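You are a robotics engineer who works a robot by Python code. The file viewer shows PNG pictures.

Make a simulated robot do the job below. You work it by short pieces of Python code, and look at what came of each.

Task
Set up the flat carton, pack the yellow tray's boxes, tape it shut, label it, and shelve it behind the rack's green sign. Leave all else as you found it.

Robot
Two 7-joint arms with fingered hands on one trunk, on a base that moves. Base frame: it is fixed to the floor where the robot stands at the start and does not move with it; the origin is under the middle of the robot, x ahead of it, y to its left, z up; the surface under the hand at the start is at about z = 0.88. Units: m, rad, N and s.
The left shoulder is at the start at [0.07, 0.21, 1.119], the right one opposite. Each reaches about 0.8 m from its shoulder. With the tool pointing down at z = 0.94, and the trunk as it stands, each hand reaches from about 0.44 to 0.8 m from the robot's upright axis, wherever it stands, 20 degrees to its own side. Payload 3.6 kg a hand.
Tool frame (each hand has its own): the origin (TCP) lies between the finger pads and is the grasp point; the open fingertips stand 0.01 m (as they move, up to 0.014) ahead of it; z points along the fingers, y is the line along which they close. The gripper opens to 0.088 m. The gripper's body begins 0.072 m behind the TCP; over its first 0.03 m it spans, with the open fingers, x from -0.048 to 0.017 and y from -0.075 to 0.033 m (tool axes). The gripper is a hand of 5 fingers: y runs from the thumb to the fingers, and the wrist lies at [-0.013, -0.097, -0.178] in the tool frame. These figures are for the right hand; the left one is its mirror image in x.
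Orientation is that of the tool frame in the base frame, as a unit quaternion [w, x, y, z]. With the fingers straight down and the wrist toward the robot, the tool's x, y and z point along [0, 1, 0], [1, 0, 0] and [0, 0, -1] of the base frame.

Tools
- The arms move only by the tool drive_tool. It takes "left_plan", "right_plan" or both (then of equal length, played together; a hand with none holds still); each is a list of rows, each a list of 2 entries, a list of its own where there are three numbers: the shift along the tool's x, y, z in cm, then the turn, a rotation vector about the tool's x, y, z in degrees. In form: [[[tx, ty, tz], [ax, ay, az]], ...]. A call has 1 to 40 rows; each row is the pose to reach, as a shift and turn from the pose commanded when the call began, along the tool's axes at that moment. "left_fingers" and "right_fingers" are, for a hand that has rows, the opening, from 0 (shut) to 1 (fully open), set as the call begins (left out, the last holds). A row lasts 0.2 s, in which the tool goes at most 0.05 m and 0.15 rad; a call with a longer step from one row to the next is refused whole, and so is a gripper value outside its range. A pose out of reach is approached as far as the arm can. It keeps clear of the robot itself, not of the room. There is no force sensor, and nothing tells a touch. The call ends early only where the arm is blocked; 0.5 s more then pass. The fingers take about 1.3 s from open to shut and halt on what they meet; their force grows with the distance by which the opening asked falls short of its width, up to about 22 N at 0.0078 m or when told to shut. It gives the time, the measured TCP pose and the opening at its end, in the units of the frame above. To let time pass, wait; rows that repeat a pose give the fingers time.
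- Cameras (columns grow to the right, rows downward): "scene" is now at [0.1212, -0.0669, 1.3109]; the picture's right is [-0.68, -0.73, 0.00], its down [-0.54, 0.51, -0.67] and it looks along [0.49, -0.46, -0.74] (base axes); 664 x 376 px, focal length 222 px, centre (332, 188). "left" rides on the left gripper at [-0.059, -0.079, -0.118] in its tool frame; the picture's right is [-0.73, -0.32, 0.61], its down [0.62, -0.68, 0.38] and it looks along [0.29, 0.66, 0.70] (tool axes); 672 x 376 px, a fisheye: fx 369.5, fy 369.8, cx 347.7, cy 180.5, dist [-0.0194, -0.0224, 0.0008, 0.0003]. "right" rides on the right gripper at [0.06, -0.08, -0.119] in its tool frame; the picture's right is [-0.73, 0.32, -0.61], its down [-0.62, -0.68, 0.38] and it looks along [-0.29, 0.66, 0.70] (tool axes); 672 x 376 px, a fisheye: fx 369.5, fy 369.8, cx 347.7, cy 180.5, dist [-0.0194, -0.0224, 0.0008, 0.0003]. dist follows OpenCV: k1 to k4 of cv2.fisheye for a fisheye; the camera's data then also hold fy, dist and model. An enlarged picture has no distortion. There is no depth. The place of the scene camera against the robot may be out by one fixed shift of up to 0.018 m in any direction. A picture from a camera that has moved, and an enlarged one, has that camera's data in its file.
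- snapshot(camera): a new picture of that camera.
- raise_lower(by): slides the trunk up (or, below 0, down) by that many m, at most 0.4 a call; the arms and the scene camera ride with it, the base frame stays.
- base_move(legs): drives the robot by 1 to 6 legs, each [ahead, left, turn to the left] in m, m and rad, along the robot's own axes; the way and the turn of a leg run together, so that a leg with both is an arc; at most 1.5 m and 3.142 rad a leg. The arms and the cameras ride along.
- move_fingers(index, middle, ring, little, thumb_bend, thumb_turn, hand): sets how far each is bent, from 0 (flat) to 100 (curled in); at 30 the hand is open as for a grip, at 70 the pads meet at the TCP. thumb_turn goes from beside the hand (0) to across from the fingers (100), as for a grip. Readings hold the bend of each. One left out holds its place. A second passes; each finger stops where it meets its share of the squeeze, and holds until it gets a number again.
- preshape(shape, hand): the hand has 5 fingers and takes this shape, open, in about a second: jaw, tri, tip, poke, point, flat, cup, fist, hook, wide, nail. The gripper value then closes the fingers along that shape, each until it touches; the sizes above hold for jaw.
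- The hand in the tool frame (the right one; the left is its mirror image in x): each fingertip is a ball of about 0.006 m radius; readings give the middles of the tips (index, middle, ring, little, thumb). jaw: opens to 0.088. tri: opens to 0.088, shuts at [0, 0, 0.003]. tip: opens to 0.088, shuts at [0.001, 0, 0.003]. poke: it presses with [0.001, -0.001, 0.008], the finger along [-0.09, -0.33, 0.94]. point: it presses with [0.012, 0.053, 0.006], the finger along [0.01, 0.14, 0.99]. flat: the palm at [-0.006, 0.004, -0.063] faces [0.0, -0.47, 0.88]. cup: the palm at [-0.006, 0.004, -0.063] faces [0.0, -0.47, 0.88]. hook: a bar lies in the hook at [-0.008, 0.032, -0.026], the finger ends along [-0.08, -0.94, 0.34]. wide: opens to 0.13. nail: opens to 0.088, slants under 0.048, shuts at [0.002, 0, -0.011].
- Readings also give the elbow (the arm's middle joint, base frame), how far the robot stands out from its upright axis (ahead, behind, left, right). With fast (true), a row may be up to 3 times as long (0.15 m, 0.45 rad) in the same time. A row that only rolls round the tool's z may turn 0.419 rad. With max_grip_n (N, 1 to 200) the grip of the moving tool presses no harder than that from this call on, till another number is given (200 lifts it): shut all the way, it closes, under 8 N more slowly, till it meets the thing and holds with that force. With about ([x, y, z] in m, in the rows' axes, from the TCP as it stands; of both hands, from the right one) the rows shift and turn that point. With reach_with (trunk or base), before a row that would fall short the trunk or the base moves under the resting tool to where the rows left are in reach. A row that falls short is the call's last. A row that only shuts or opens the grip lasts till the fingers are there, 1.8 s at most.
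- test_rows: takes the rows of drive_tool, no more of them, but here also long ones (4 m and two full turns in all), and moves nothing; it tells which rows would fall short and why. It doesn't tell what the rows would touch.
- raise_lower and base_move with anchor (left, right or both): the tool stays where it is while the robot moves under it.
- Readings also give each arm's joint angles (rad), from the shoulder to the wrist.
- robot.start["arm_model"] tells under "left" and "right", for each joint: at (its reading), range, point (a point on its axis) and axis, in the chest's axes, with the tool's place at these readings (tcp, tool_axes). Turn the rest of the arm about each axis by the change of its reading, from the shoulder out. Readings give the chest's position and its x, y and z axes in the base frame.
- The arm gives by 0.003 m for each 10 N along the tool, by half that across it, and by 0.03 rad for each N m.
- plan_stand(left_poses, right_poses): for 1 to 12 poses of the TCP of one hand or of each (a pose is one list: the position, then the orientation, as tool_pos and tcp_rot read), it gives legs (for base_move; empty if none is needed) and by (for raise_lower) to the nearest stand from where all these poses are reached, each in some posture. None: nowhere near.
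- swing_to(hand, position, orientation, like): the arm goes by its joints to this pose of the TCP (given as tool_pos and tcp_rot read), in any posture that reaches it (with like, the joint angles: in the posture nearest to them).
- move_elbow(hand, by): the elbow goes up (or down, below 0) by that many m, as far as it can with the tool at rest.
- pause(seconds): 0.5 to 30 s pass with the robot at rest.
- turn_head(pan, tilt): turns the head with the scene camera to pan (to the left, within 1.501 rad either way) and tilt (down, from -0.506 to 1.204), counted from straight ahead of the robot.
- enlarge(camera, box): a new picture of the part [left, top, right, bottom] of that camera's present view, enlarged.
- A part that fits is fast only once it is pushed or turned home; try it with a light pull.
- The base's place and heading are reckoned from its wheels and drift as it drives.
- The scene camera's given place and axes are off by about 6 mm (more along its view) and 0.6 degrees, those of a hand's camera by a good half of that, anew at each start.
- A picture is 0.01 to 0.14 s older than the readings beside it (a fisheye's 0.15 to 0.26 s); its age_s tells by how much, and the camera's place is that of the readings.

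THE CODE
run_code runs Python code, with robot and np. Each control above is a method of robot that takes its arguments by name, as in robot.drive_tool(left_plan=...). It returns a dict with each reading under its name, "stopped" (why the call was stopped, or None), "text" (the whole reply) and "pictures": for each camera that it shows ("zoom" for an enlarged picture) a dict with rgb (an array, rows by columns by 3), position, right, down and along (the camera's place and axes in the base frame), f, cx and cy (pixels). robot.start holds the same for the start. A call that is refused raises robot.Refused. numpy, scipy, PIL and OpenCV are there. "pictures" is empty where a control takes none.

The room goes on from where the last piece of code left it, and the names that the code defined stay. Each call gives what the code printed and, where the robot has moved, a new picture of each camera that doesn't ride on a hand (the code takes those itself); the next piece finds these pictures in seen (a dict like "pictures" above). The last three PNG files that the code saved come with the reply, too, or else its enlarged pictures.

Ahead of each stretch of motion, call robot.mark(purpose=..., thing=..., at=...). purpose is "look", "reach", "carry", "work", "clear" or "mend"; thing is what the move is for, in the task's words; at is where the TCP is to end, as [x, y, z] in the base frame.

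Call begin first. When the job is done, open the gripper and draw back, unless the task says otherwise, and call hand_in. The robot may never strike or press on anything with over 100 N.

Request:
begin()

```text
The code runs in /workdir/runs/start0.
clock: 0.0
left_tool_pos: [0.5432, -0.0244, 1.1044]
left_tcp_rot: [-0.002, 0.707, 0.707, 0.0]
left_width: 0.0876
left_shape: jaw
left_bend: [30.0, 30.0, 30.0, 30.0, 30.0, 97.0]
left_fingertips: [[-0.0051, 0.0488, 0.0019], [0.0089, 0.0502, 0.0026], [0.0237, 0.0498, 0.0005], [0.0358, 0.0483, -0.0156], [0.0, -0.0496, 0.001]]
left_joint angles: [2.084, 0.26, -1.696, 1.567, 1.44, -1.41, 1.326]
left_elbow: [0.3361, 0.2599, 1.266]
right_tool_pos: [0.2706, -0.4191, 1.0127]
right_tcp_rot: [-0.001, 0.707, 0.708, 0.0]
right_width: 0.0874
right_shape: jaw
right_bend: [30.0, 30.0, 30.0, 30.0, 30.0, 97.0]
right_fingertips: [[0.0048, 0.0486, 0.0023], [-0.0084, 0.0504, 0.0027], [-0.0231, 0.0499, 0.0004], [-0.0355, 0.048, -0.0157], [0.0002, -0.0501, 0.0006]]
right_joint angles: [-1.157, 0.908, 1.679, 2.466, 1.6, -1.412, 0.236]
right_elbow: [-0.0851, -0.4728, 1.0524]
trunk travel left (down, up): [-0.655, 0.285]
robot x, y, heading: [0.0021, -0.0019, 0.002]
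stands out: [0.608, 0.267, 0.322, 0.534]
chest position: [0.002, -0.0011, 1.1188]
chest axes: [[1.0, 0.0, -0.0016], [0.0, 1.0, 0.0014], [0.0016, -0.0014, 1.0]]
head pan, tilt: [-0.754, 0.836]
at 0 s; pictures: scene
```

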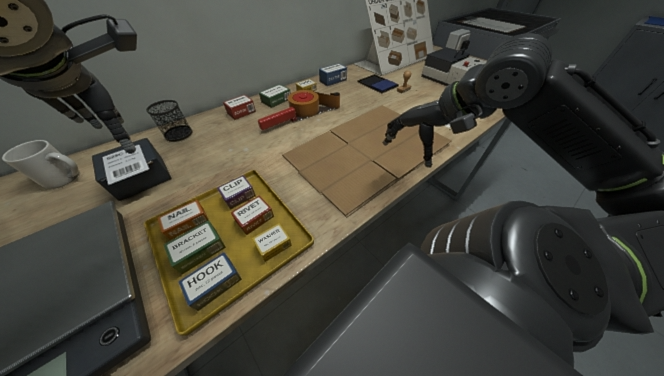

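```python
import numpy as np, cv2
from PIL import Image
print(robot.start.keys())
for k,v in robot.start.items():
    if k not in('pictures',): print(k, v if k!='text' else '')
p=robot.start['pictures']['scene']
print({k:v for k,v in p.items() if k!='rgb'})
r=robot.enlarge(camera='scene',box=[350,0,460,80])
print(r['text'])
r=robot.enlarge(camera='scene',box=[270,90,470,230])
r=robot.enlarge(camera='scene',box=[210,50,370,140])
```

```text
dict_keys(['stopped', 'text', 'clock', 'left_tool_pos', 'left_tcp_rot', 'left_width', 'left_shape', 'left_bend', 'left_fingertips', 'left_joint angles', 'left_elbow', 'right_tool_pos', 'right_tcp_rot', 'right_width', 'right_shape', 'right_bend', 'right_fingertips', 'right_joint angles', 'right_elbow', 'trunk travel left (down, up)', 'robot x, y, heading', 'stands out', 'chest position', 'chest axes', 'head pan, tilt', 'pictures', 'arm_model'])
stopped None
text 
clock 0.0
left_tool_pos [0.5432, -0.0244, 1.1044]
left_tcp_rot [-0.002, 0.707, 0.707, 0.0]
left_width 0.0876
left_shape jaw
left_bend [30.0, 30.0, 30.0, 30.0, 30.0, 97.0]
left_fingertips [[-0.0051, 0.0488, 0.0019], [0.0089, 0.0502, 0.0026], [0.0237, 0.0498, 0.0005], [0.0358, 0.0483, -0.0156], [0.0, -0.0496, 0.001]]
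left_joint angles [2.084, 0.26, -1.696, 1.567, 1.44, -1.41, 1.326]
left_elbow [0.3361, 0.2599, 1.266]
right_tool_pos [0.2706, -0.4191, 1.0127]
right_tcp_rot [-0.001, 0.707, 0.708, 0.0]
right_width 0.0874
right_shape jaw
right_bend [30.0, 30.0, 30.0, 30.0, 30.0, 97.0]
right_fingertips [[0.0048, 0.0486, 0.0023], [-0.0084, 0.0504, 0.0027], [-0.0231, 0.0499, 0.0004], [-0.0355, 0.048, -0.0157], [0.0002, -0.0501, 0.0006]]
right_joint angles [-1.157, 0.908, 1.679, 2.466, 1.6, -1.412, 0.236]
right_elbow [-0.0851, -0.4728, 1.0524]
trunk travel left (down, up) [-0.655, 0.285]
robot x, y, heading [0.0021, -0.0019, 0.002]
stands out [0.608, 0.267, 0.322, 0.534]
chest position [0.002, -0.0011, 1.1188]
chest axes [[1.0, 0.0, -0.0016], [0.0, 1.0, 0.0014], [0.0016, -0.0014, 1.0]]
head pan, tilt [-0.754, 0.836]
arm_model {'left': {'at': [2.0834, 0.26058, -1.69716, 1.56731, 1.44059, -1.41058, 1.32575], 'range': [[-1.15192, 2.96706], [-0.40143, 2.56563], [-2.56563, 2.56563], [0.03491, 2.51327], [-2.86234, 2.86234], [-1.41372, 1.41372], [-3.00197, 3.00197]], 'point': [[0.0682, 0.144, 0.0], [0.0682, 0.2119, -0.0001], [0.1457, 0.2357, 0.0436], [0.3346, 0.2633, 0.1461], [0.3858, 0.1816, 0.1617], [0.4428, -0.008, 0.1655], [0.476, -0.0081, 0.1216]], 'axis': [[0.0, -1.0, 0.0014], [-0.4918, 0.0013, 0.8707], [-0.8413, -0.2583, -0.4749], [0.4596, 0.1205, -0.8799], [-0.2875, 0.9576, -0.0191], [-0.7735, -0.2439, -0.585], [-0.6035, 0.0014, 0.7974]], 'slides': [False, False, False, False, False, False, False], 'tcp': [0.54, -0.0209, -0.0121], 'tool_axes': [[-0.0002, 1.0, -0.0019], [1.0, 0.0002, 0.0021], [0.0021, -0.0019, -1.0]]}, 'right': {'at': [-1.15803, 0.90687, 1.67918, 2.46563, 1.60099, -1.41127, 0.23579], 'range': [[-1.15192, 2.96706], [-0.40143, 2.56563], [-2.56563, 2.56563], [0.03491, 2.51327],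 [-2.86234, 2.86234], [-1.41372, 1.41372], [-3.00197, 3.00197]], 'point': [[0.0682, -0.1407, 0.0005], [0.0682, -0.2087, 0.0006], [0.0163, -0.2812, -0.0222], [-0.0852, -0.4682, -0.0631], [0.0, -0.4749, -0.016], [0.1706, -0.429, 0.0736], [0.2038, -0.4291, 0.0297]], 'axis': [[0.0, -1.0, 0.0014], [-0.4026, 0.0013, 0.9154], [-0.5641, -0.7879, -0.247], [-0.4782, 0.0679, 0.8756], [0.8612, 0.2316, 0.4524], [0.1865, -0.972, 0.1427], [0.6036, -0.0013, -0.7973]], 'slides': [False, False, False, False, False, False, False], 'tcp': [0.2679, -0.4167, -0.1041], 'tool_axes': [[-0.0002, 1.0, -0.0017], [1.0, 0.0002, 0.0023], [0.0023, -0.0017, -1.0]]}}
{'position': array([ 0.1212, -0.0669,  1.3109]), 'right': array([-0.6846, -0.7289,  0.    ]), 'down': array([-0.5419,  0.5089, -0.6688]), 'along': array([ 0.4875, -0.4579, -0.7434]), 'f': 221.9, 'cx': 332.0, 'cy': 188.0, 'age_s': 0.07}
4.70 times; it has an f, cx and cy of its own
at 0 s; pictures: 002_zoom.png, 003_zoom.png, 004_zoom.png
```

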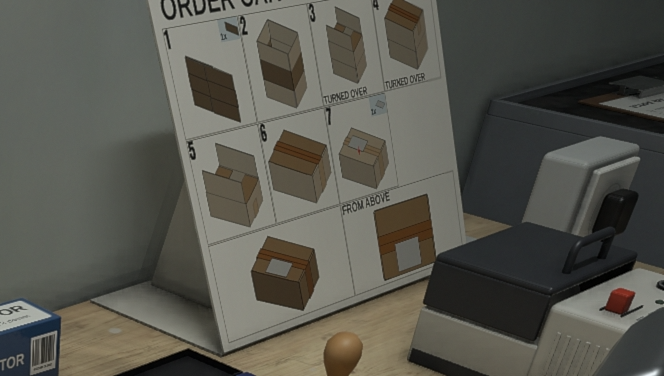

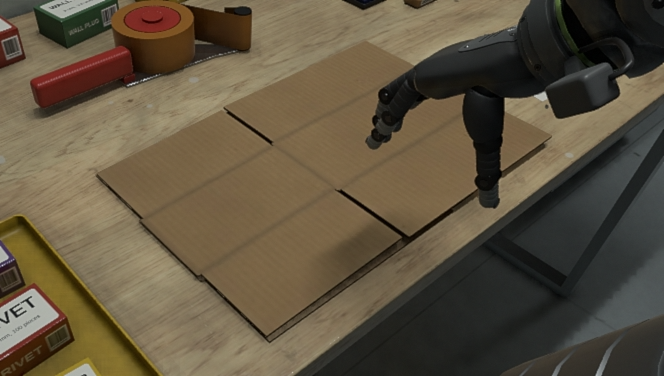

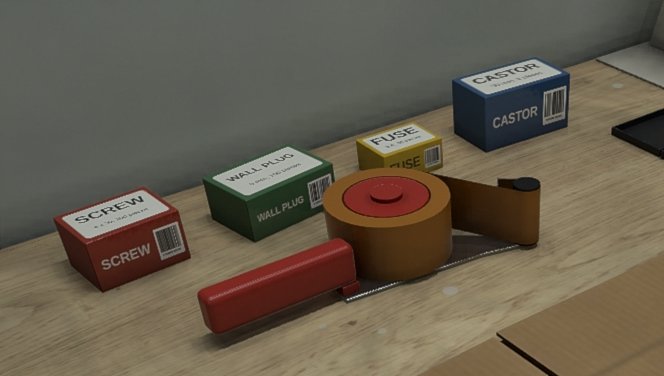

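```python
def save(p,name):
    Image.fromarray(p['rgb']).save(name)
r=robot.snapshot(camera='left'); pl=r['pictures']['left']; save(pl,'l.png'); print({k:v for k,v in pl.items() if k!='rgb'})
r=robot.snapshot(camera='right'); pr=r['pictures']['right']; save(pr,'r.png')
r=robot.enlarge(camera='scene',box=[70,120,200,210]); save(r['pictures']['zoom'],'z.png')
```

```text
{'position': array([ 0.4652, -0.0828,  1.2242]), 'right': array([-0.3224, -0.7251, -0.6085]), 'down': array([-0.6814,  0.624 , -0.3825]), 'along': array([ 0.6571,  0.2914, -0.6952]), 'f': 369.5, 'cx': 347.7, 'cy': 180.5, 'fy': 369.8, 'dist': array([-0.0194, -0.0224,  0.0008,  0.0003]), 'model': 'fisheye', 'age_s': 0.229}
at 0 s; pictures: l.png, r.png, z.png
```

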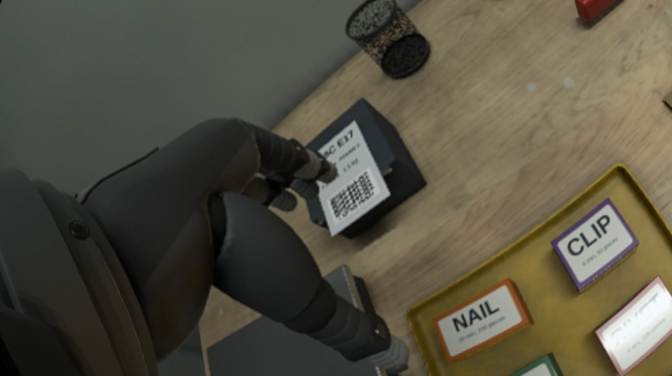

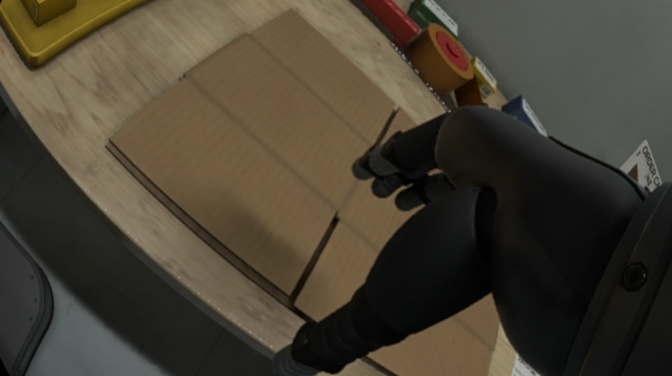

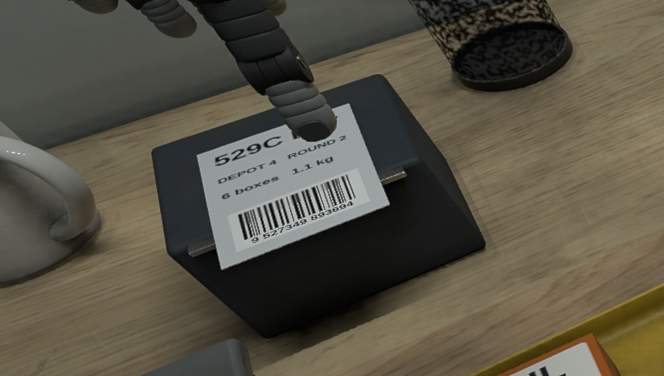

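```python
robot.mark(purpose='look',thing='instruction sheet and rack',at=[0.27,-0.42,1.01])
r=robot.turn_head(pan=-1.1,tilt=0.35); save(r['pictures']['scene'],'a.png')
p=r['pictures']['scene']; print({k:v for k,v in p.items() if k!='rgb'})
S_right=p
```

```text
Traceback (most recent call last):
  File "code3", line 3, in <module>
    r=robot.turn_head(pan=-1.1,tilt=0.35); save(r['pictures']['scene'],'a.png')
                                                ~~~~~~~~~~~~~^^^^^^^^^
KeyError: 'scene'
at 1 s; pictures: scene
```

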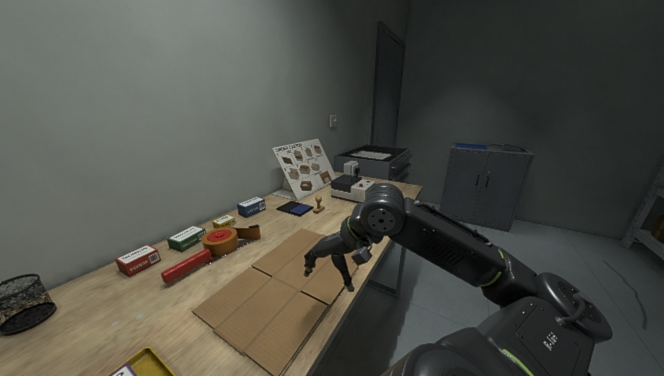

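```python
S_right=seen['scene']
r=robot.enlarge(camera='scene',box=[255,135,365,200]); 
im=Image.fromarray(r['pictures']['zoom']['rgb']); im=im.resize((im.width*2,im.height*2),Image.LANCZOS); im.save('a.png')
r=robot.enlarge(camera='scene',box=[310,140,430,210]); save(r['pictures']['zoom'],'b.png')
r=robot.enlarge(camera='scene',box=[155,215,275,285]); save(r['pictures']['zoom'],'c.png')
Z_tape1=r['pictures']['zoom']
r=robot.turn_head(pan=1.2,tilt=0.35)
```

```text
at 4 s; pictures: scene, a.png, b.png, c.png
```

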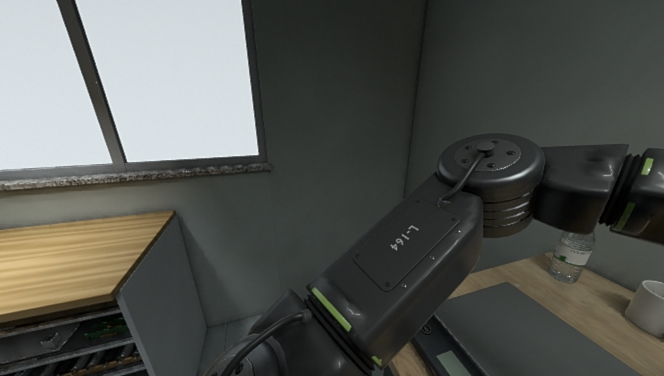

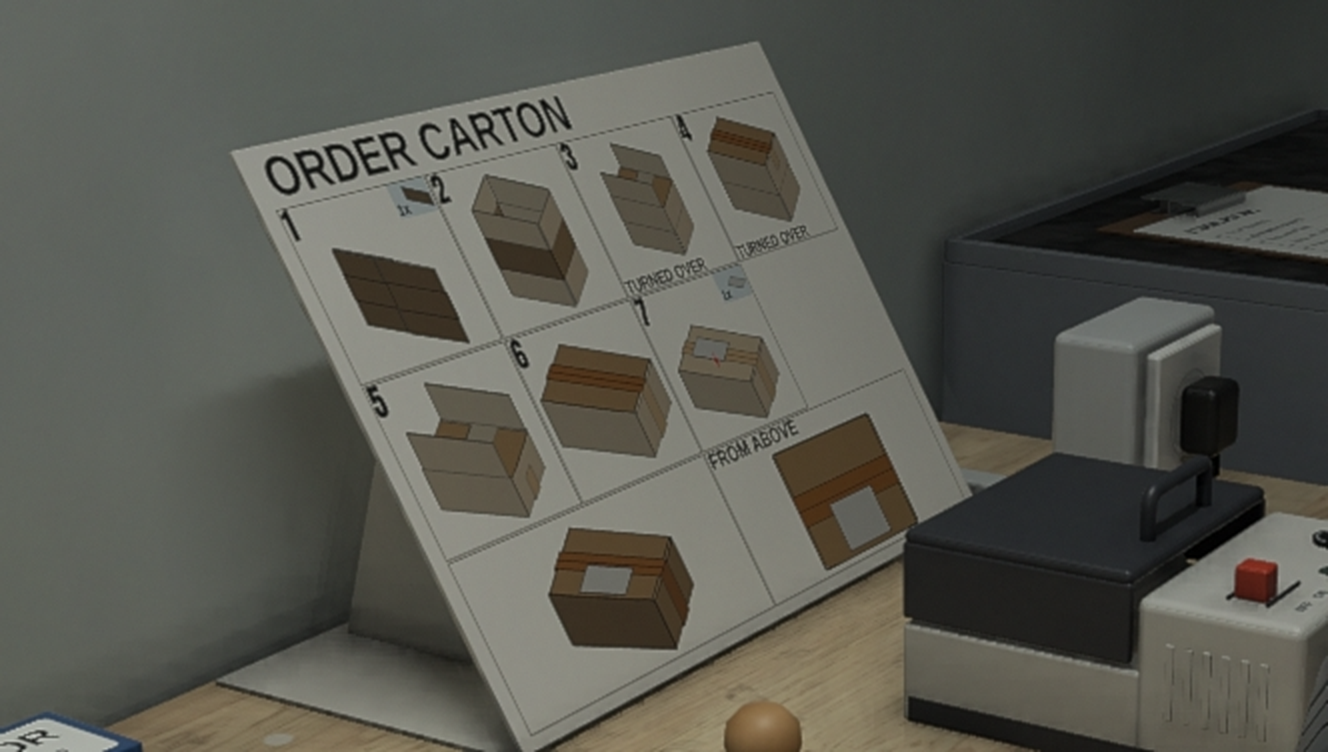

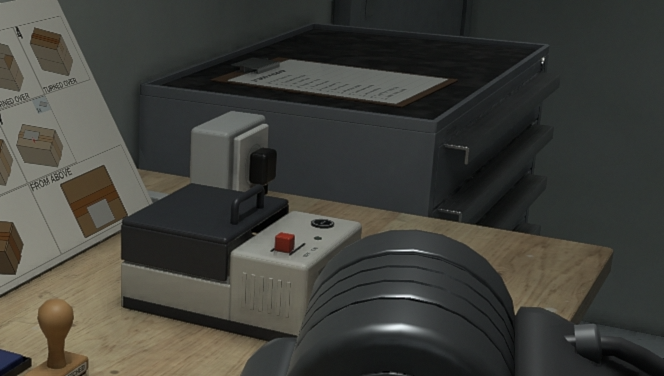

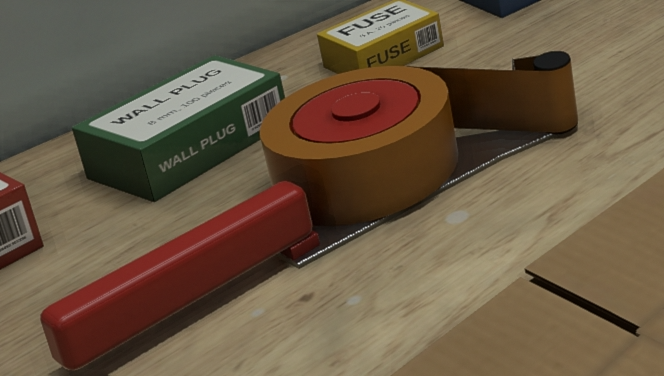

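```python
S_left=seen['scene']
r=robot.turn_head(pan=-1.5,tilt=0.25)
```

```text
at 7 s; pictures: scene
```

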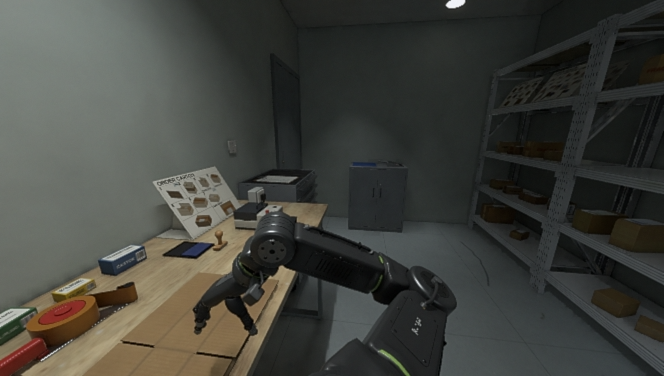

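```python
S_back=seen['scene']
r=robot.enlarge(camera='scene',box=[464,120,664,300]); save(r['pictures']['zoom'],'a.png')
r=robot.enlarge(camera='scene',box=[464,0,664,160]); save(r['pictures']['zoom'],'b.png')
r=robot.enlarge(camera='scene',box=[20,265,150,360]); save(r['pictures']['zoom'],'c.png'); Z_tape2=r['pictures']['zoom']
r=robot.turn_head(pan=-0.75,tilt=0.85)
```

```text
at 8 s; pictures: scene, a.png, b.png, c.png
```

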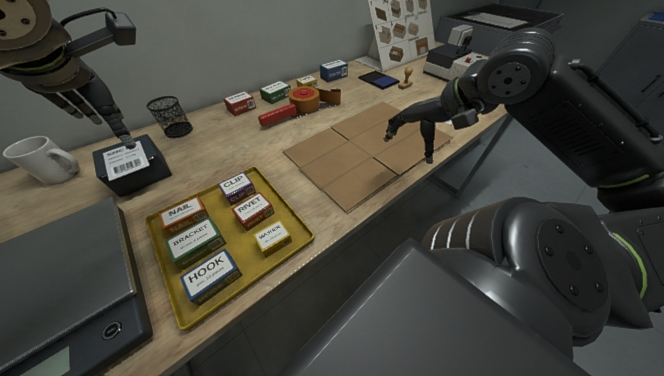

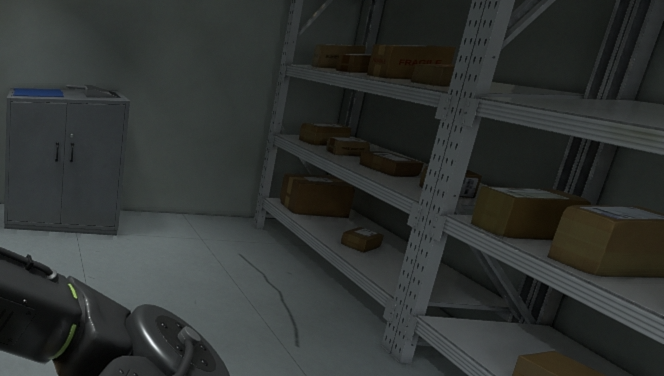

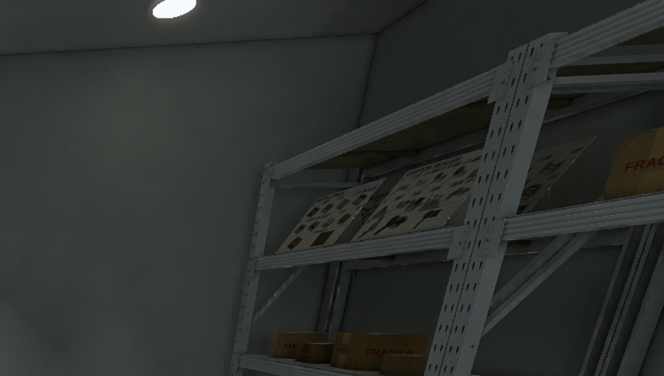

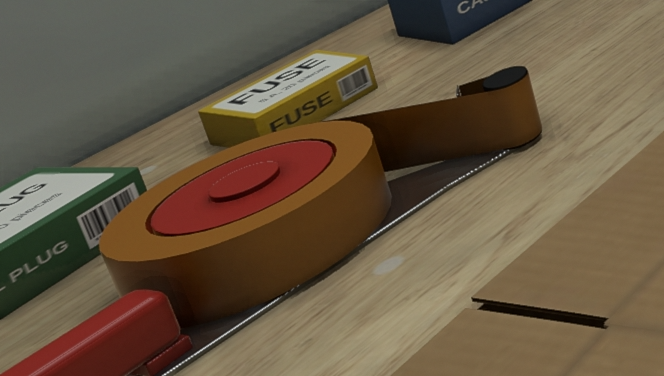

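```python
from scipy.spatial.transform import Rotation as Rot
np.set_printoptions(precision=4,suppress=True,linewidth=160)
def ray(p,u,v):
    if p.get('model')=='fisheye':
        K=np.array([[p['f'],0,p['cx']],[0,p['fy'],p['cy']],[0,0,1]])
        x,y=cv2.fisheye.undistortPoints(np.array([[[u,v]]],float),K,np.array(p['dist'],float))[0,0]
    else:
        x=(u-p['cx'])/p['f']; y=(v-p['cy'])/p['f']
    d=np.array(p['along'])+x*np.array(p['right'])+y*np.array(p['down'])
    return np.array(p['position']),d/np.linalg.norm(d)
def onz(p,u,v,z):
    o,d=ray(p,u,v); return o+d*(z-o[2])/d[2]
def onplane(p,u,v,p0,n):
    o,d=ray(p,u,v); return o+d*np.dot(np.array(p0)-o,n)/np.dot(d,n)
def proj(p,P):
    q=np.array(P,float)-np.array(p['position']); c=np.array([q@p['right'],q@p['down'],q@p['along']])
    if p.get('model')=='fisheye':
        r=np.hypot(c[0],c[1]); th=np.arctan2(r,c[2]); k=p['dist']
        td=th*(1+k[0]*th**2+k[1]*th**4+k[2]*th**6+k[3]*th**8)
        s=td/max(r,1e-9)
        return np.array([p['cx']+p['f']*c[0]*s,p['cy']+p['fy']*c[1]*s])
    return np.array([p['cx']+p['f']*c[0]/c[2],p['cy']+p['f']*c[1]/c[2]])
def tri(*obs):
    A=np.zeros((3,3));b=np.zeros(3);rs=[]
    for p,u,v in obs:
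        o,d=ray(p,u,v);M=np.eye(3)-np.outer(d,d);A+=M;b+=M@o;rs.append((o,M))
    X=np.linalg.solve(A,b)
    return X,[round(float(np.linalg.norm(M@(X-o))),4) for o,M in rs]
def zoom(cam,box,name=None,scale=1):
    p=robot.enlarge(camera=cam,box=[int(b) for b in box])['pictures']['zoom']
    if name:
        im=Image.fromarray(p['rgb'])
        if scale!=1: im=im.resize((int(im.width*scale),int(im.height*scale)),Image.LANCZOS)
        im.save(name)
    return p
def snap(cam,name=None,scale=1):
    p=robot.snapshot(camera=cam)['pictures'][cam]
    if name:
        im=Image.fromarray(p['rgb'])
        if scale!=1: im=im.resize((int(im.width*scale),int(im.height*scale)),Image.LANCZOS)
        im.save(name)
    return p
def ortho(p,z,xr,yr,res=0.001,name=None,grid=0.05):
    # top view: image up = +x, image left = +y
    xs=np.arange(xr[1],xr[0],-res); ys=np.arange(yr[1],yr[0],-res)
    X,Y=np.meshgrid(xs,ys,indexing='ij')
    q=np.stack([X,Y,np.full_like(X,z)],-1)-np.array(p['position'])
    c0=q@p['right'];c1=q@p['down'];c2=q@p['along']
    if p.get('model')=='fisheye':
        r=np.hypot(c0,c1); th=np.arctan2(r,c2); k=p['dist']
        s=th*(1+k[0]*th**2+k[1]*th**4+k[2]*th**6+k[3]*th**8)/np.maximum(r,1e-9)
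        U=p['cx']+p['f']*c0*s;V=p['cy']+p['fy']*c1*s
    else:
        U=p['cx']+p['f']*c0/c2;V=p['cy']+p['f']*c1/c2
    out=cv2.remap(np.ascontiguousarray(p['rgb']),U.astype(np.float32),V.astype(np.float32),cv2.INTER_CUBIC)
    if grid:
        for x in np.arange(np.ceil(xr[0]/grid)*grid,xr[1],grid):
            i=int(round((xr[1]-x)/res)); cv2.line(out,(0,i),(12,i),(0,255,255),1); cv2.putText(out,'%.2f'%x,(14,i+4),0,0.4,(0,255,255),1)
            for y in np.arange(np.ceil(yr[0]/grid)*grid,yr[1],grid):
                j=int(round((yr[1]-y)/res)); cv2.drawMarker(out,(j,i),(0,255,255),cv2.MARKER_CROSS,5,1)
        for y in np.arange(np.ceil(yr[0]/grid)*grid,yr[1],grid):
            j=int(round((yr[1]-y)/res)); cv2.putText(out,'%.2f'%y,(j-18,12),0,0.4,(0,255,255),1)
    if name: Image.fromarray(out).save(name)
    return out
S0=seen['scene']
Zc=zoom('scene',[275,95,465,220],'a.png',2)
Zr1=zoom('right',[80,0,440,330],'b.png',2)
ortho(Zc,0.886,(0.2,0.56),(-0.7,-0.2),0.0005,'c.png')
```

```text
at 8 s; pictures: a.png, b.png, c.png
```

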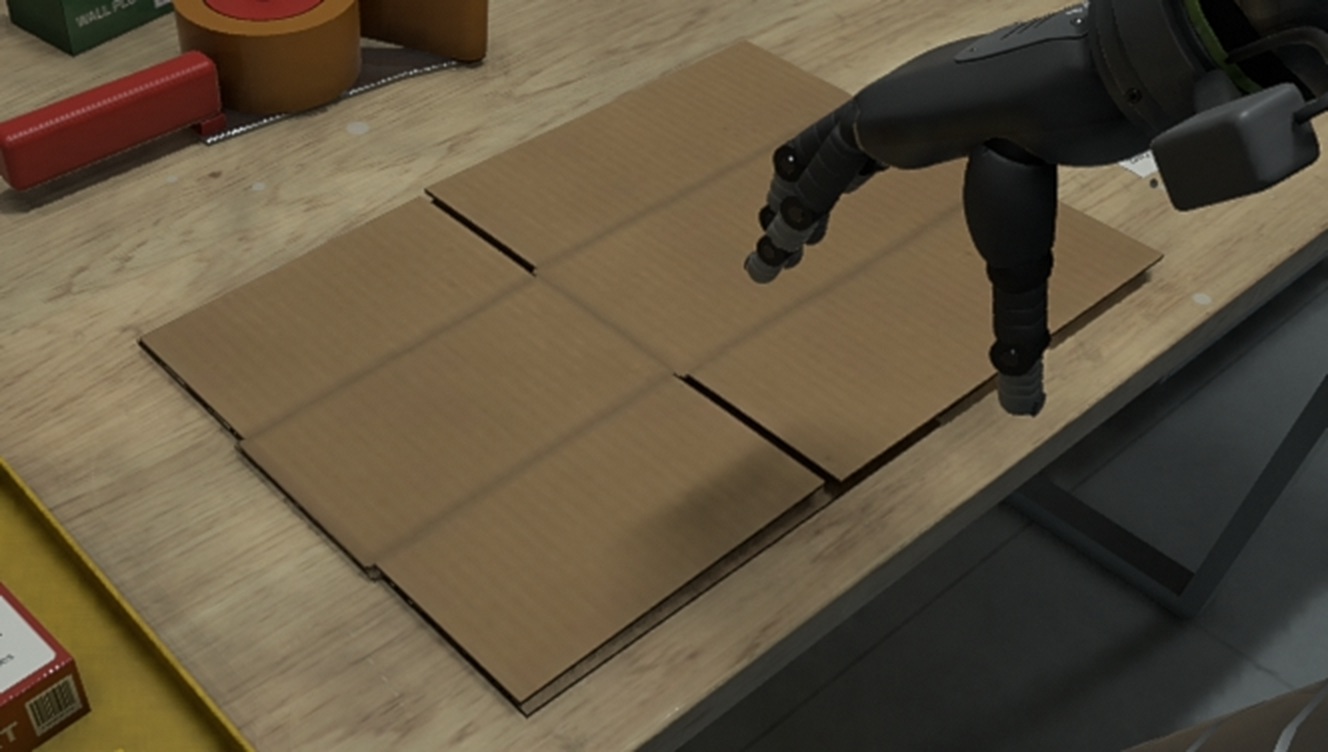

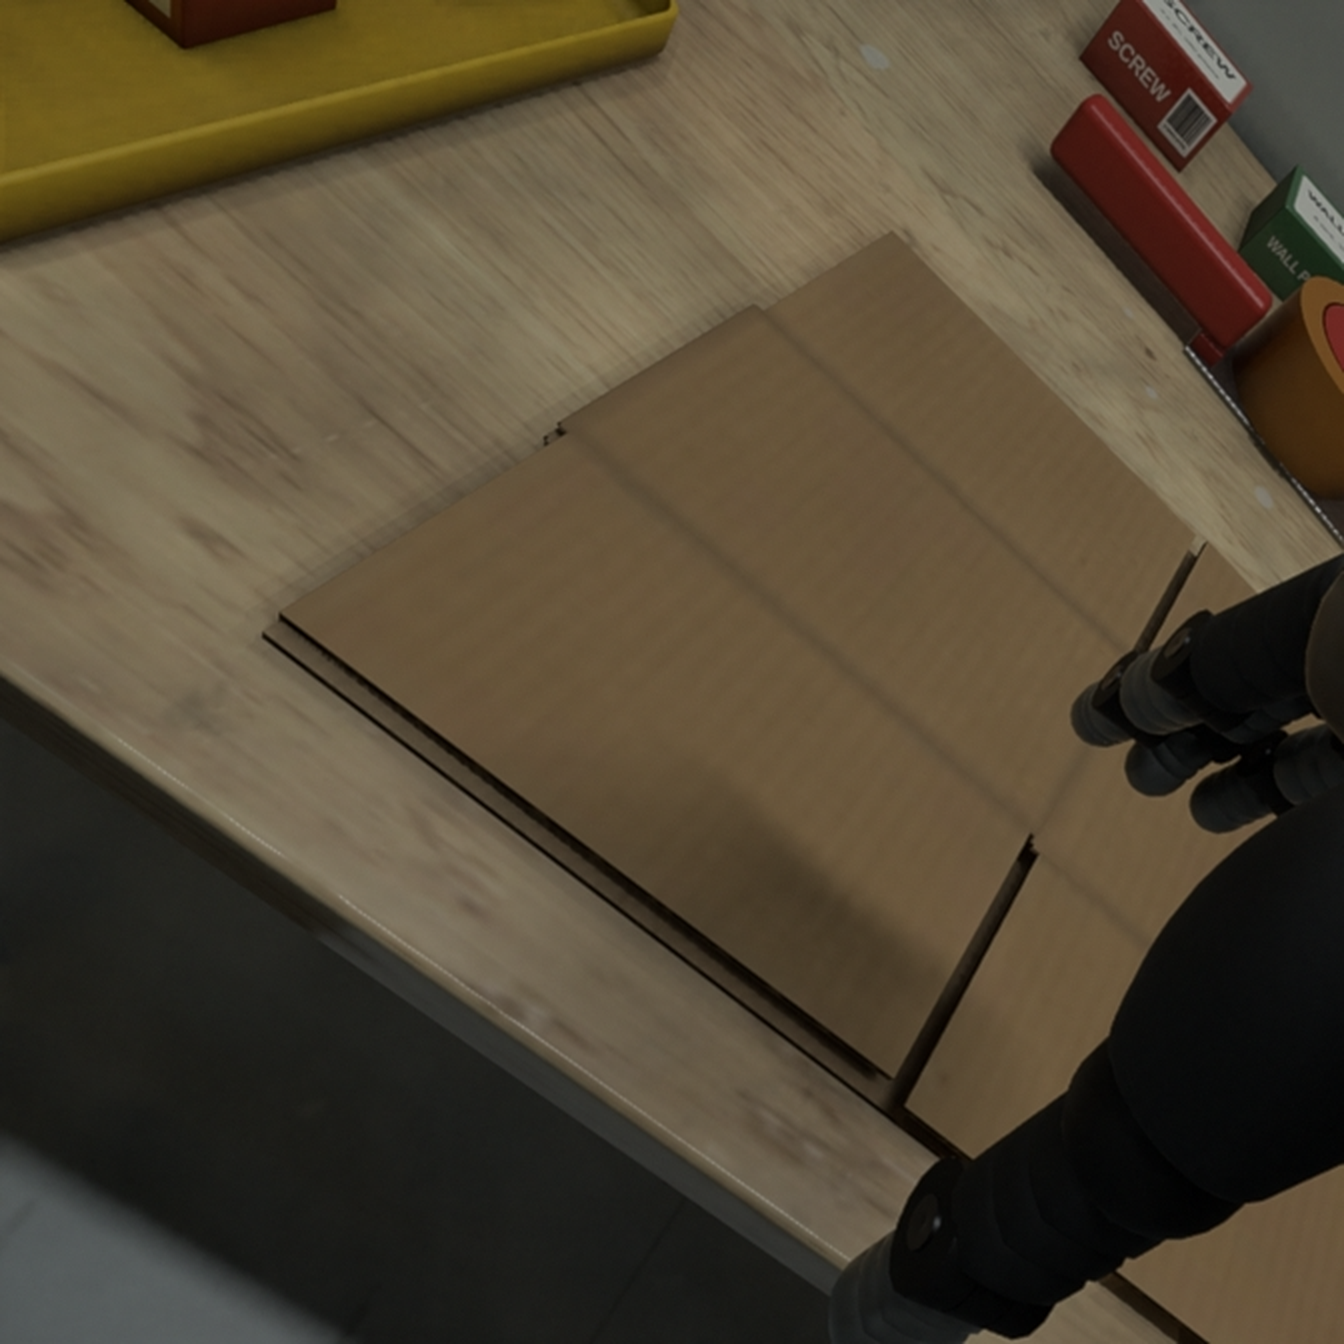

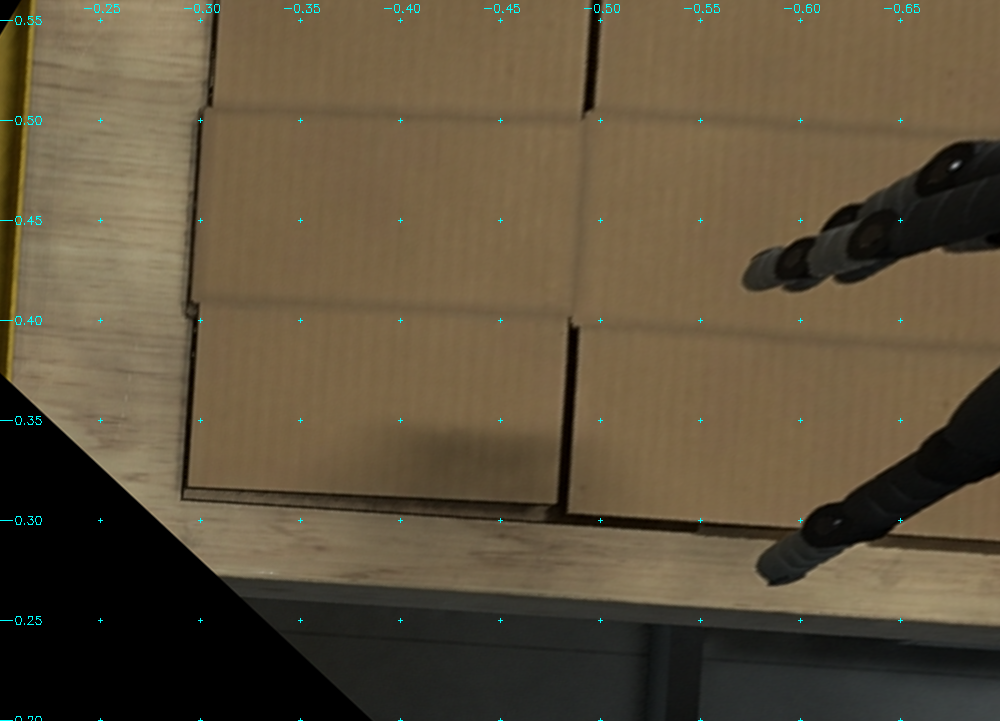

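```python
pairs={'nearleft_top':((522,702),(281,614)),'nearleft_bot':((526,715),(264,636)),'farleft':((139,342),(892,232)),'slot_near_in':((678,375),(1031,835)),'slot_far_out_L':((420,196),(1195,540)),'bodyleft_far':((238,446),(755,305)),'slot_near_R':((840,481),(904,1105)),'spot':((357,128),(1263,497))}
for k,(a,b) in pairs.items():
    X,e=tri((Zc,a[0]/2,a[1]/2),(Zr1,b[0]/2,b[1]/2)); print(k,X,e, onz(Zc,a[0]/2,a[1]/2,0.886), onz(Zr1,b[0]/2,b[1]/2,0.886))
for a in [(1162,257),(745,41),(426,190),(535,273),(368,567),(824,484)]:
    print(a,onz(Zc,a[0]/2,a[1]/2,0.886))
ortho(S0,0.88,(0.15,0.95),(-1.2,0.45),0.00125,'a.png',grid=0.1)
Zt=zoom('scene',[135,155,325,335],'b.png',2)
```

```text
nearleft_top [ 0.3019 -0.285   0.9006] [0.0068, 0.0068] [ 0.3161 -0.2942  0.886 ] [ 0.301  -0.2814  0.886 ]
nearleft_bot [ 0.2987 -0.2847  0.8954] [0.0072, 0.0072] [ 0.3108 -0.291   0.886 ] [ 0.2948 -0.2829  0.886 ]
farleft [ 0.5789 -0.3014  0.8933] [0.0062, 0.0062] [ 0.5961 -0.3103  0.886 ] [ 0.5794 -0.2989  0.886 ]
slot_near_in [ 0.3784 -0.4609  0.9051] [0.0069, 0.0069] [ 0.399  -0.4853  0.886 ] [ 0.3848 -0.466   0.886 ]
slot_far_out_L [ 0.5756 -0.4799  0.8938] [0.0072, 0.0072] [ 0.5941 -0.4965  0.886 ] [ 0.5754 -0.4783  0.886 ]
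bodyleft_far [ 0.4879 -0.2922  0.8941] [0.0067, 0.0067] [ 0.5041 -0.3009  0.886 ] [ 0.4875 -0.2897  0.886 ]
slot_near_R [ 0.2844 -0.4542  0.9135] [0.0066, 0.0066] [ 0.3034 -0.483   0.886 ] [ 0.2882 -0.4655  0.886 ]
spot [ 0.6655 -0.5116  0.8827] [0.0066, 0.0066] [ 0.6709 -0.5167  0.886 ] [ 0.6469 -0.5038  0.886 ]
(1162, 257) [ 0.286  -0.7441  0.886 ]
(745, 41) [ 0.5797 -0.7658  0.886 ]
(426, 190) [ 0.5961 -0.5029  0.886 ]
(535, 273) [ 0.5018 -0.4928  0.886 ]
(368, 567) [ 0.4086 -0.2962  0.886 ]
(824, 484) [ 0.3072 -0.4763  0.886 ]
at 8 s; pictures: a.png, b.png
```

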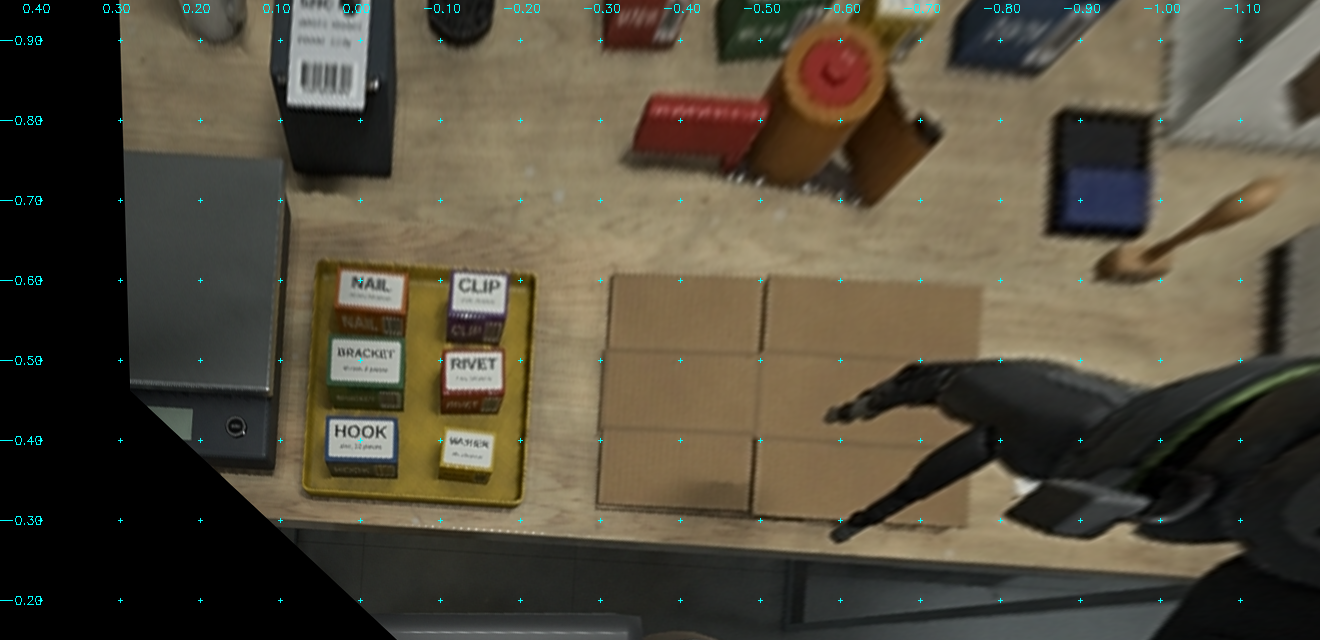

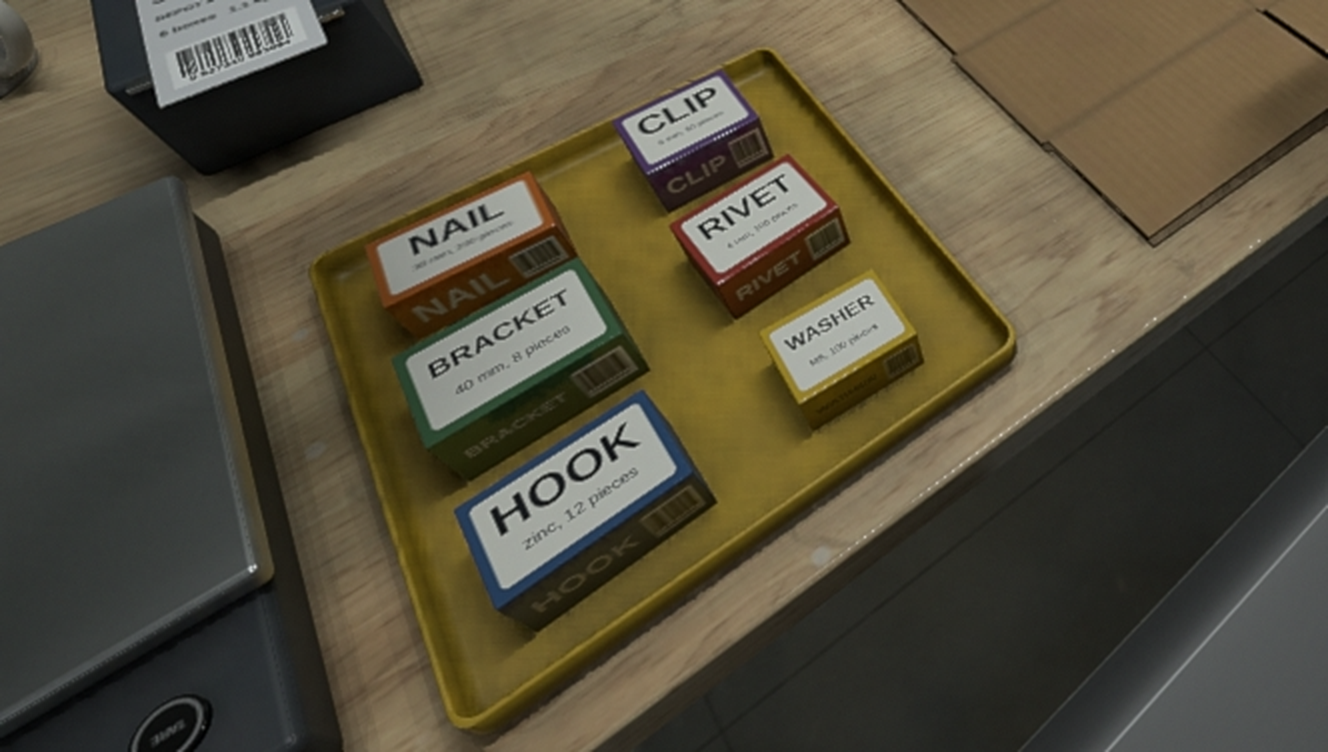

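```python
Za=zoom('right',[85,120,175,210],'a.png',1.5)
Zb=zoom('right',[250,250,340,340],'b.png',1.5)
Zf=zoom('scene',[372,110,452,170],'c.png',2)
st=robot.start
def pose(r,h): 
    q=r[h+'_tcp_rot']; return np.array(r[h+'_tool_pos'],float),Rot.from_quat([q[1],q[2],q[3],q[0]]).as_matrix()
P,R=pose(st,'right')
for t in st['right_fingertips']:
    X=P+R@np.array(t); print(X,proj(Zf,X)*2)
print(r['text'])
```

```text
[ 0.3192 -0.4142  1.0103] [355.0897 451.8761]
[ 0.321  -0.4274  1.0099] [393.1314 416.5997]
[ 0.3205 -0.4421  1.0122] [449.0983 371.9975]
[ 0.3187 -0.4546  1.0283] [520.9552 270.5496]
[ 0.2205 -0.419   1.0122] [888.0458 721.4947]
clock: 8.2
left_tool_pos: [0.5429, -0.0242, 1.1047]
left_tcp_rot: [-0.002, 0.707, 0.707, 0.0]
left_width: 0.0876
left_shape: jaw
left_bend: [30.0, 30.0, 30.0, 30.0, 30.0, 97.0]
left_fingertips: [[-0.0051, 0.0488, 0.0019], [0.0089, 0.0502, 0.0026], [0.0237, 0.0498, 0.0005], [0.0358, 0.0483, -0.0156], [0.0, -0.0496, 0.001]]
left_joint angles: [2.084, 0.26, -1.696, 1.567, 1.442, -1.412, 1.325]
left_elbow: [0.3368, 0.2592, 1.2658]
right_tool_pos: [0.2706, -0.4191, 1.013]
right_tcp_rot: [-0.001, 0.707, 0.708, 0.0]
right_width: 0.0874
right_shape: jaw
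right_bend: [30.0, 30.0, 30.0, 30.0, 30.0, 97.0]
right_fingertips: [[0.0048, 0.0486, 0.0023], [-0.0084, 0.0504, 0.0027], [-0.0231, 0.0499, 0.0004], [-0.0355, 0.048, -0.0157], [0.0002, -0.0501, 0.0006]]
right_joint angles: [-1.157, 0.908, 1.681, 2.464, 1.602, -1.414, 0.236]
right_elbow: [-0.0827, -0.4692, 1.055]
trunk travel left (down, up): [-0.655, 0.285]
robot x, y, heading: [0.0021, -0.0019, 0.002]
stands out: [0.607, 0.267, 0.322, 0.534]
chest position: [0.002, -0.0011, 1.1188]
chest axes: [[1.0, 0.0, -0.0016], [0.0, 1.0, 0.0015], [0.0016, -0.0015, 1.0]]
head pan, tilt: [-0.75, 0.848]
at 8 s; pictures: a.png, b.png, c.png
```

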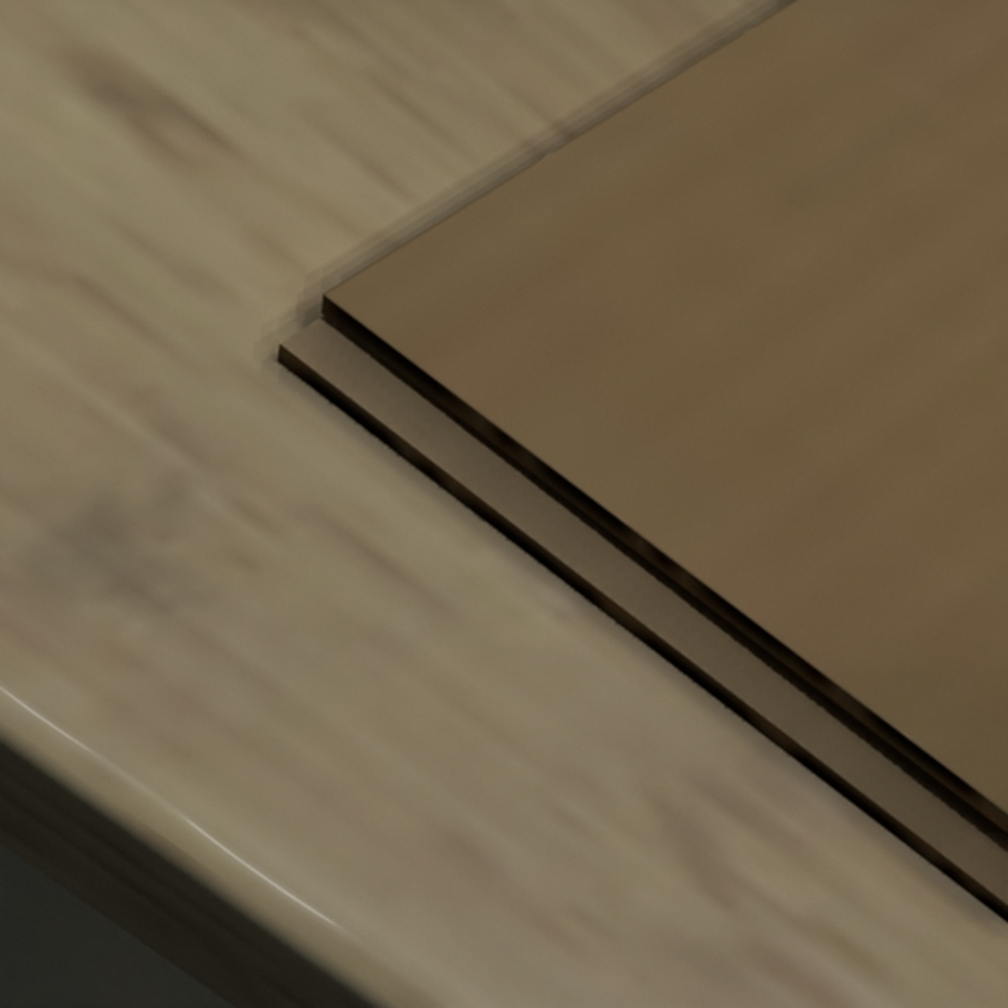

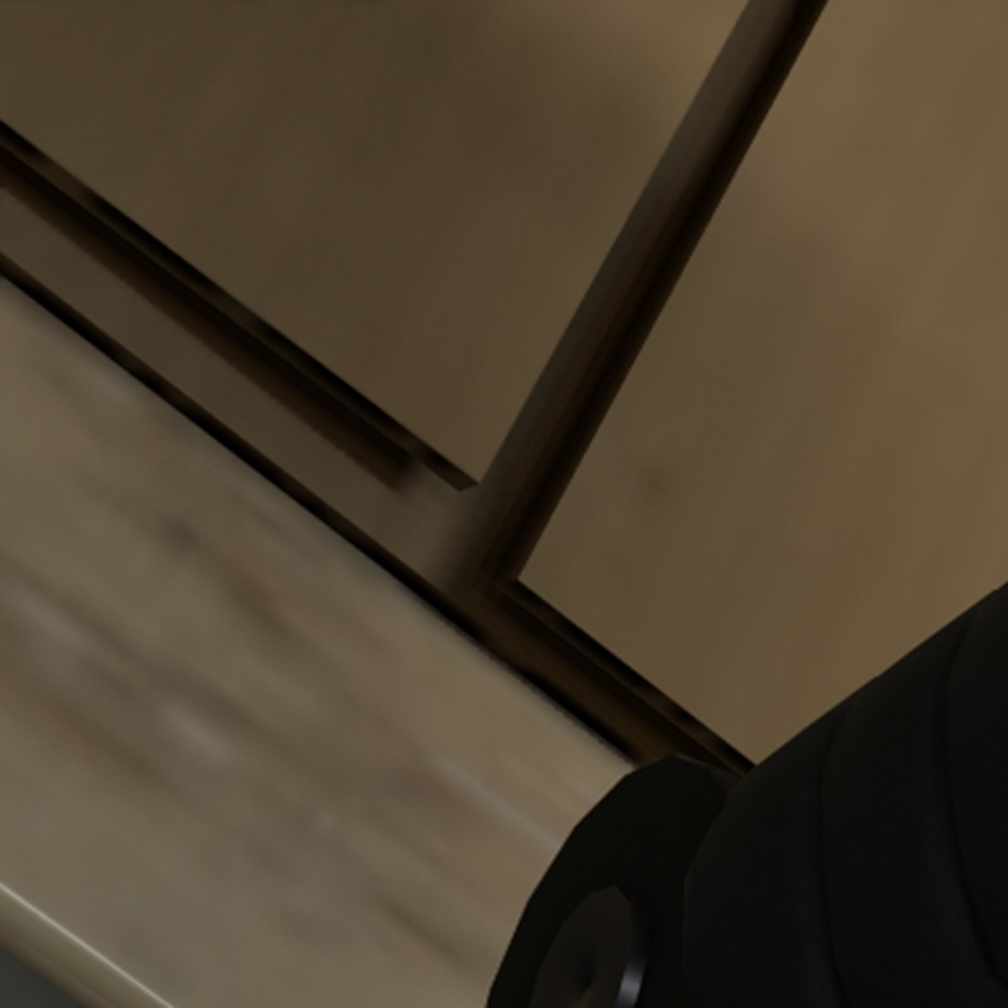

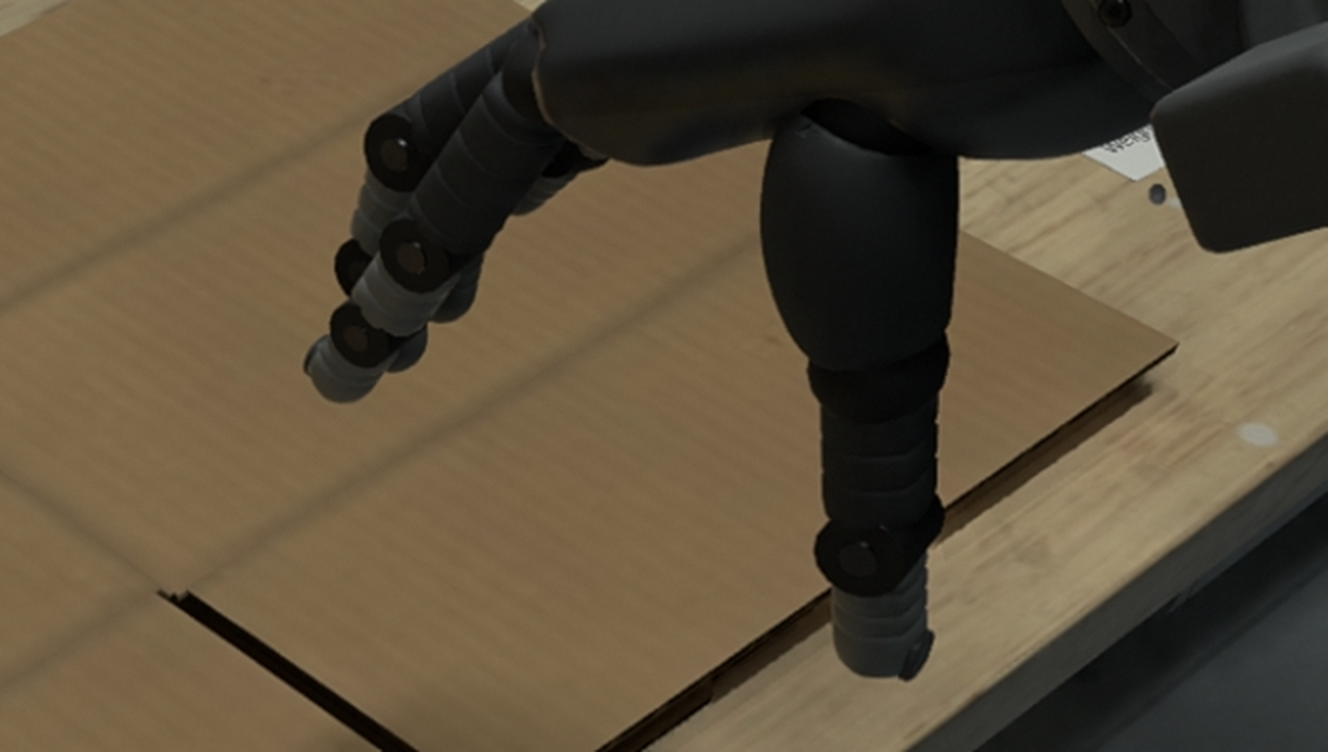

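```python
cur=r if 'left_tool_pos' in r else st
Zg=zoom('scene',[70,95,170,165],'a.png',2)
P,R=pose(cur,'left')
for t in cur['left_fingertips']:
    X=P+R@np.array(t); print(X,proj(Zg,X)*2)
Zh=zoom('left',[250,120,450,376],'b.png',1.5)
for t in cur['left_fingertips']:
    X=P+R@np.array(t); print('L',proj(Zh,X)*1.5)
Zi=zoom('right',[250,120,450,376],'c.png',1.5)
P,R=pose(cur,'right')
for t in cur['right_fingertips']:
    X=P+R@np.array(t); print('R',proj(Zi,X)*1.5)
```

```text
[ 0.5917 -0.0293  1.1026] [672.7116 326.1576]
[ 0.5931 -0.0153  1.102 ] [566.5543 361.8779]
[ 0.5927 -0.0005  1.1041] [438.2182 389.8411]
[0.5912 0.0116 1.1203] [245.6643 330.4615]
[ 0.4933 -0.0242  1.1038] [788.1682 640.6577]
L [455.539 173.037]
L [386.8745 229.4394]
L [307.9637 287.9906]
L [171.2046 307.9757]
L [731.0845 903.5116]
R [545.7738 174.4536]
R [611.7494 224.2119]
R [690.2502 281.9332]
R [827.4569 305.0063]
R [279.4762 896.6978]
at 8 s; pictures: a.png, b.png, c.png
```

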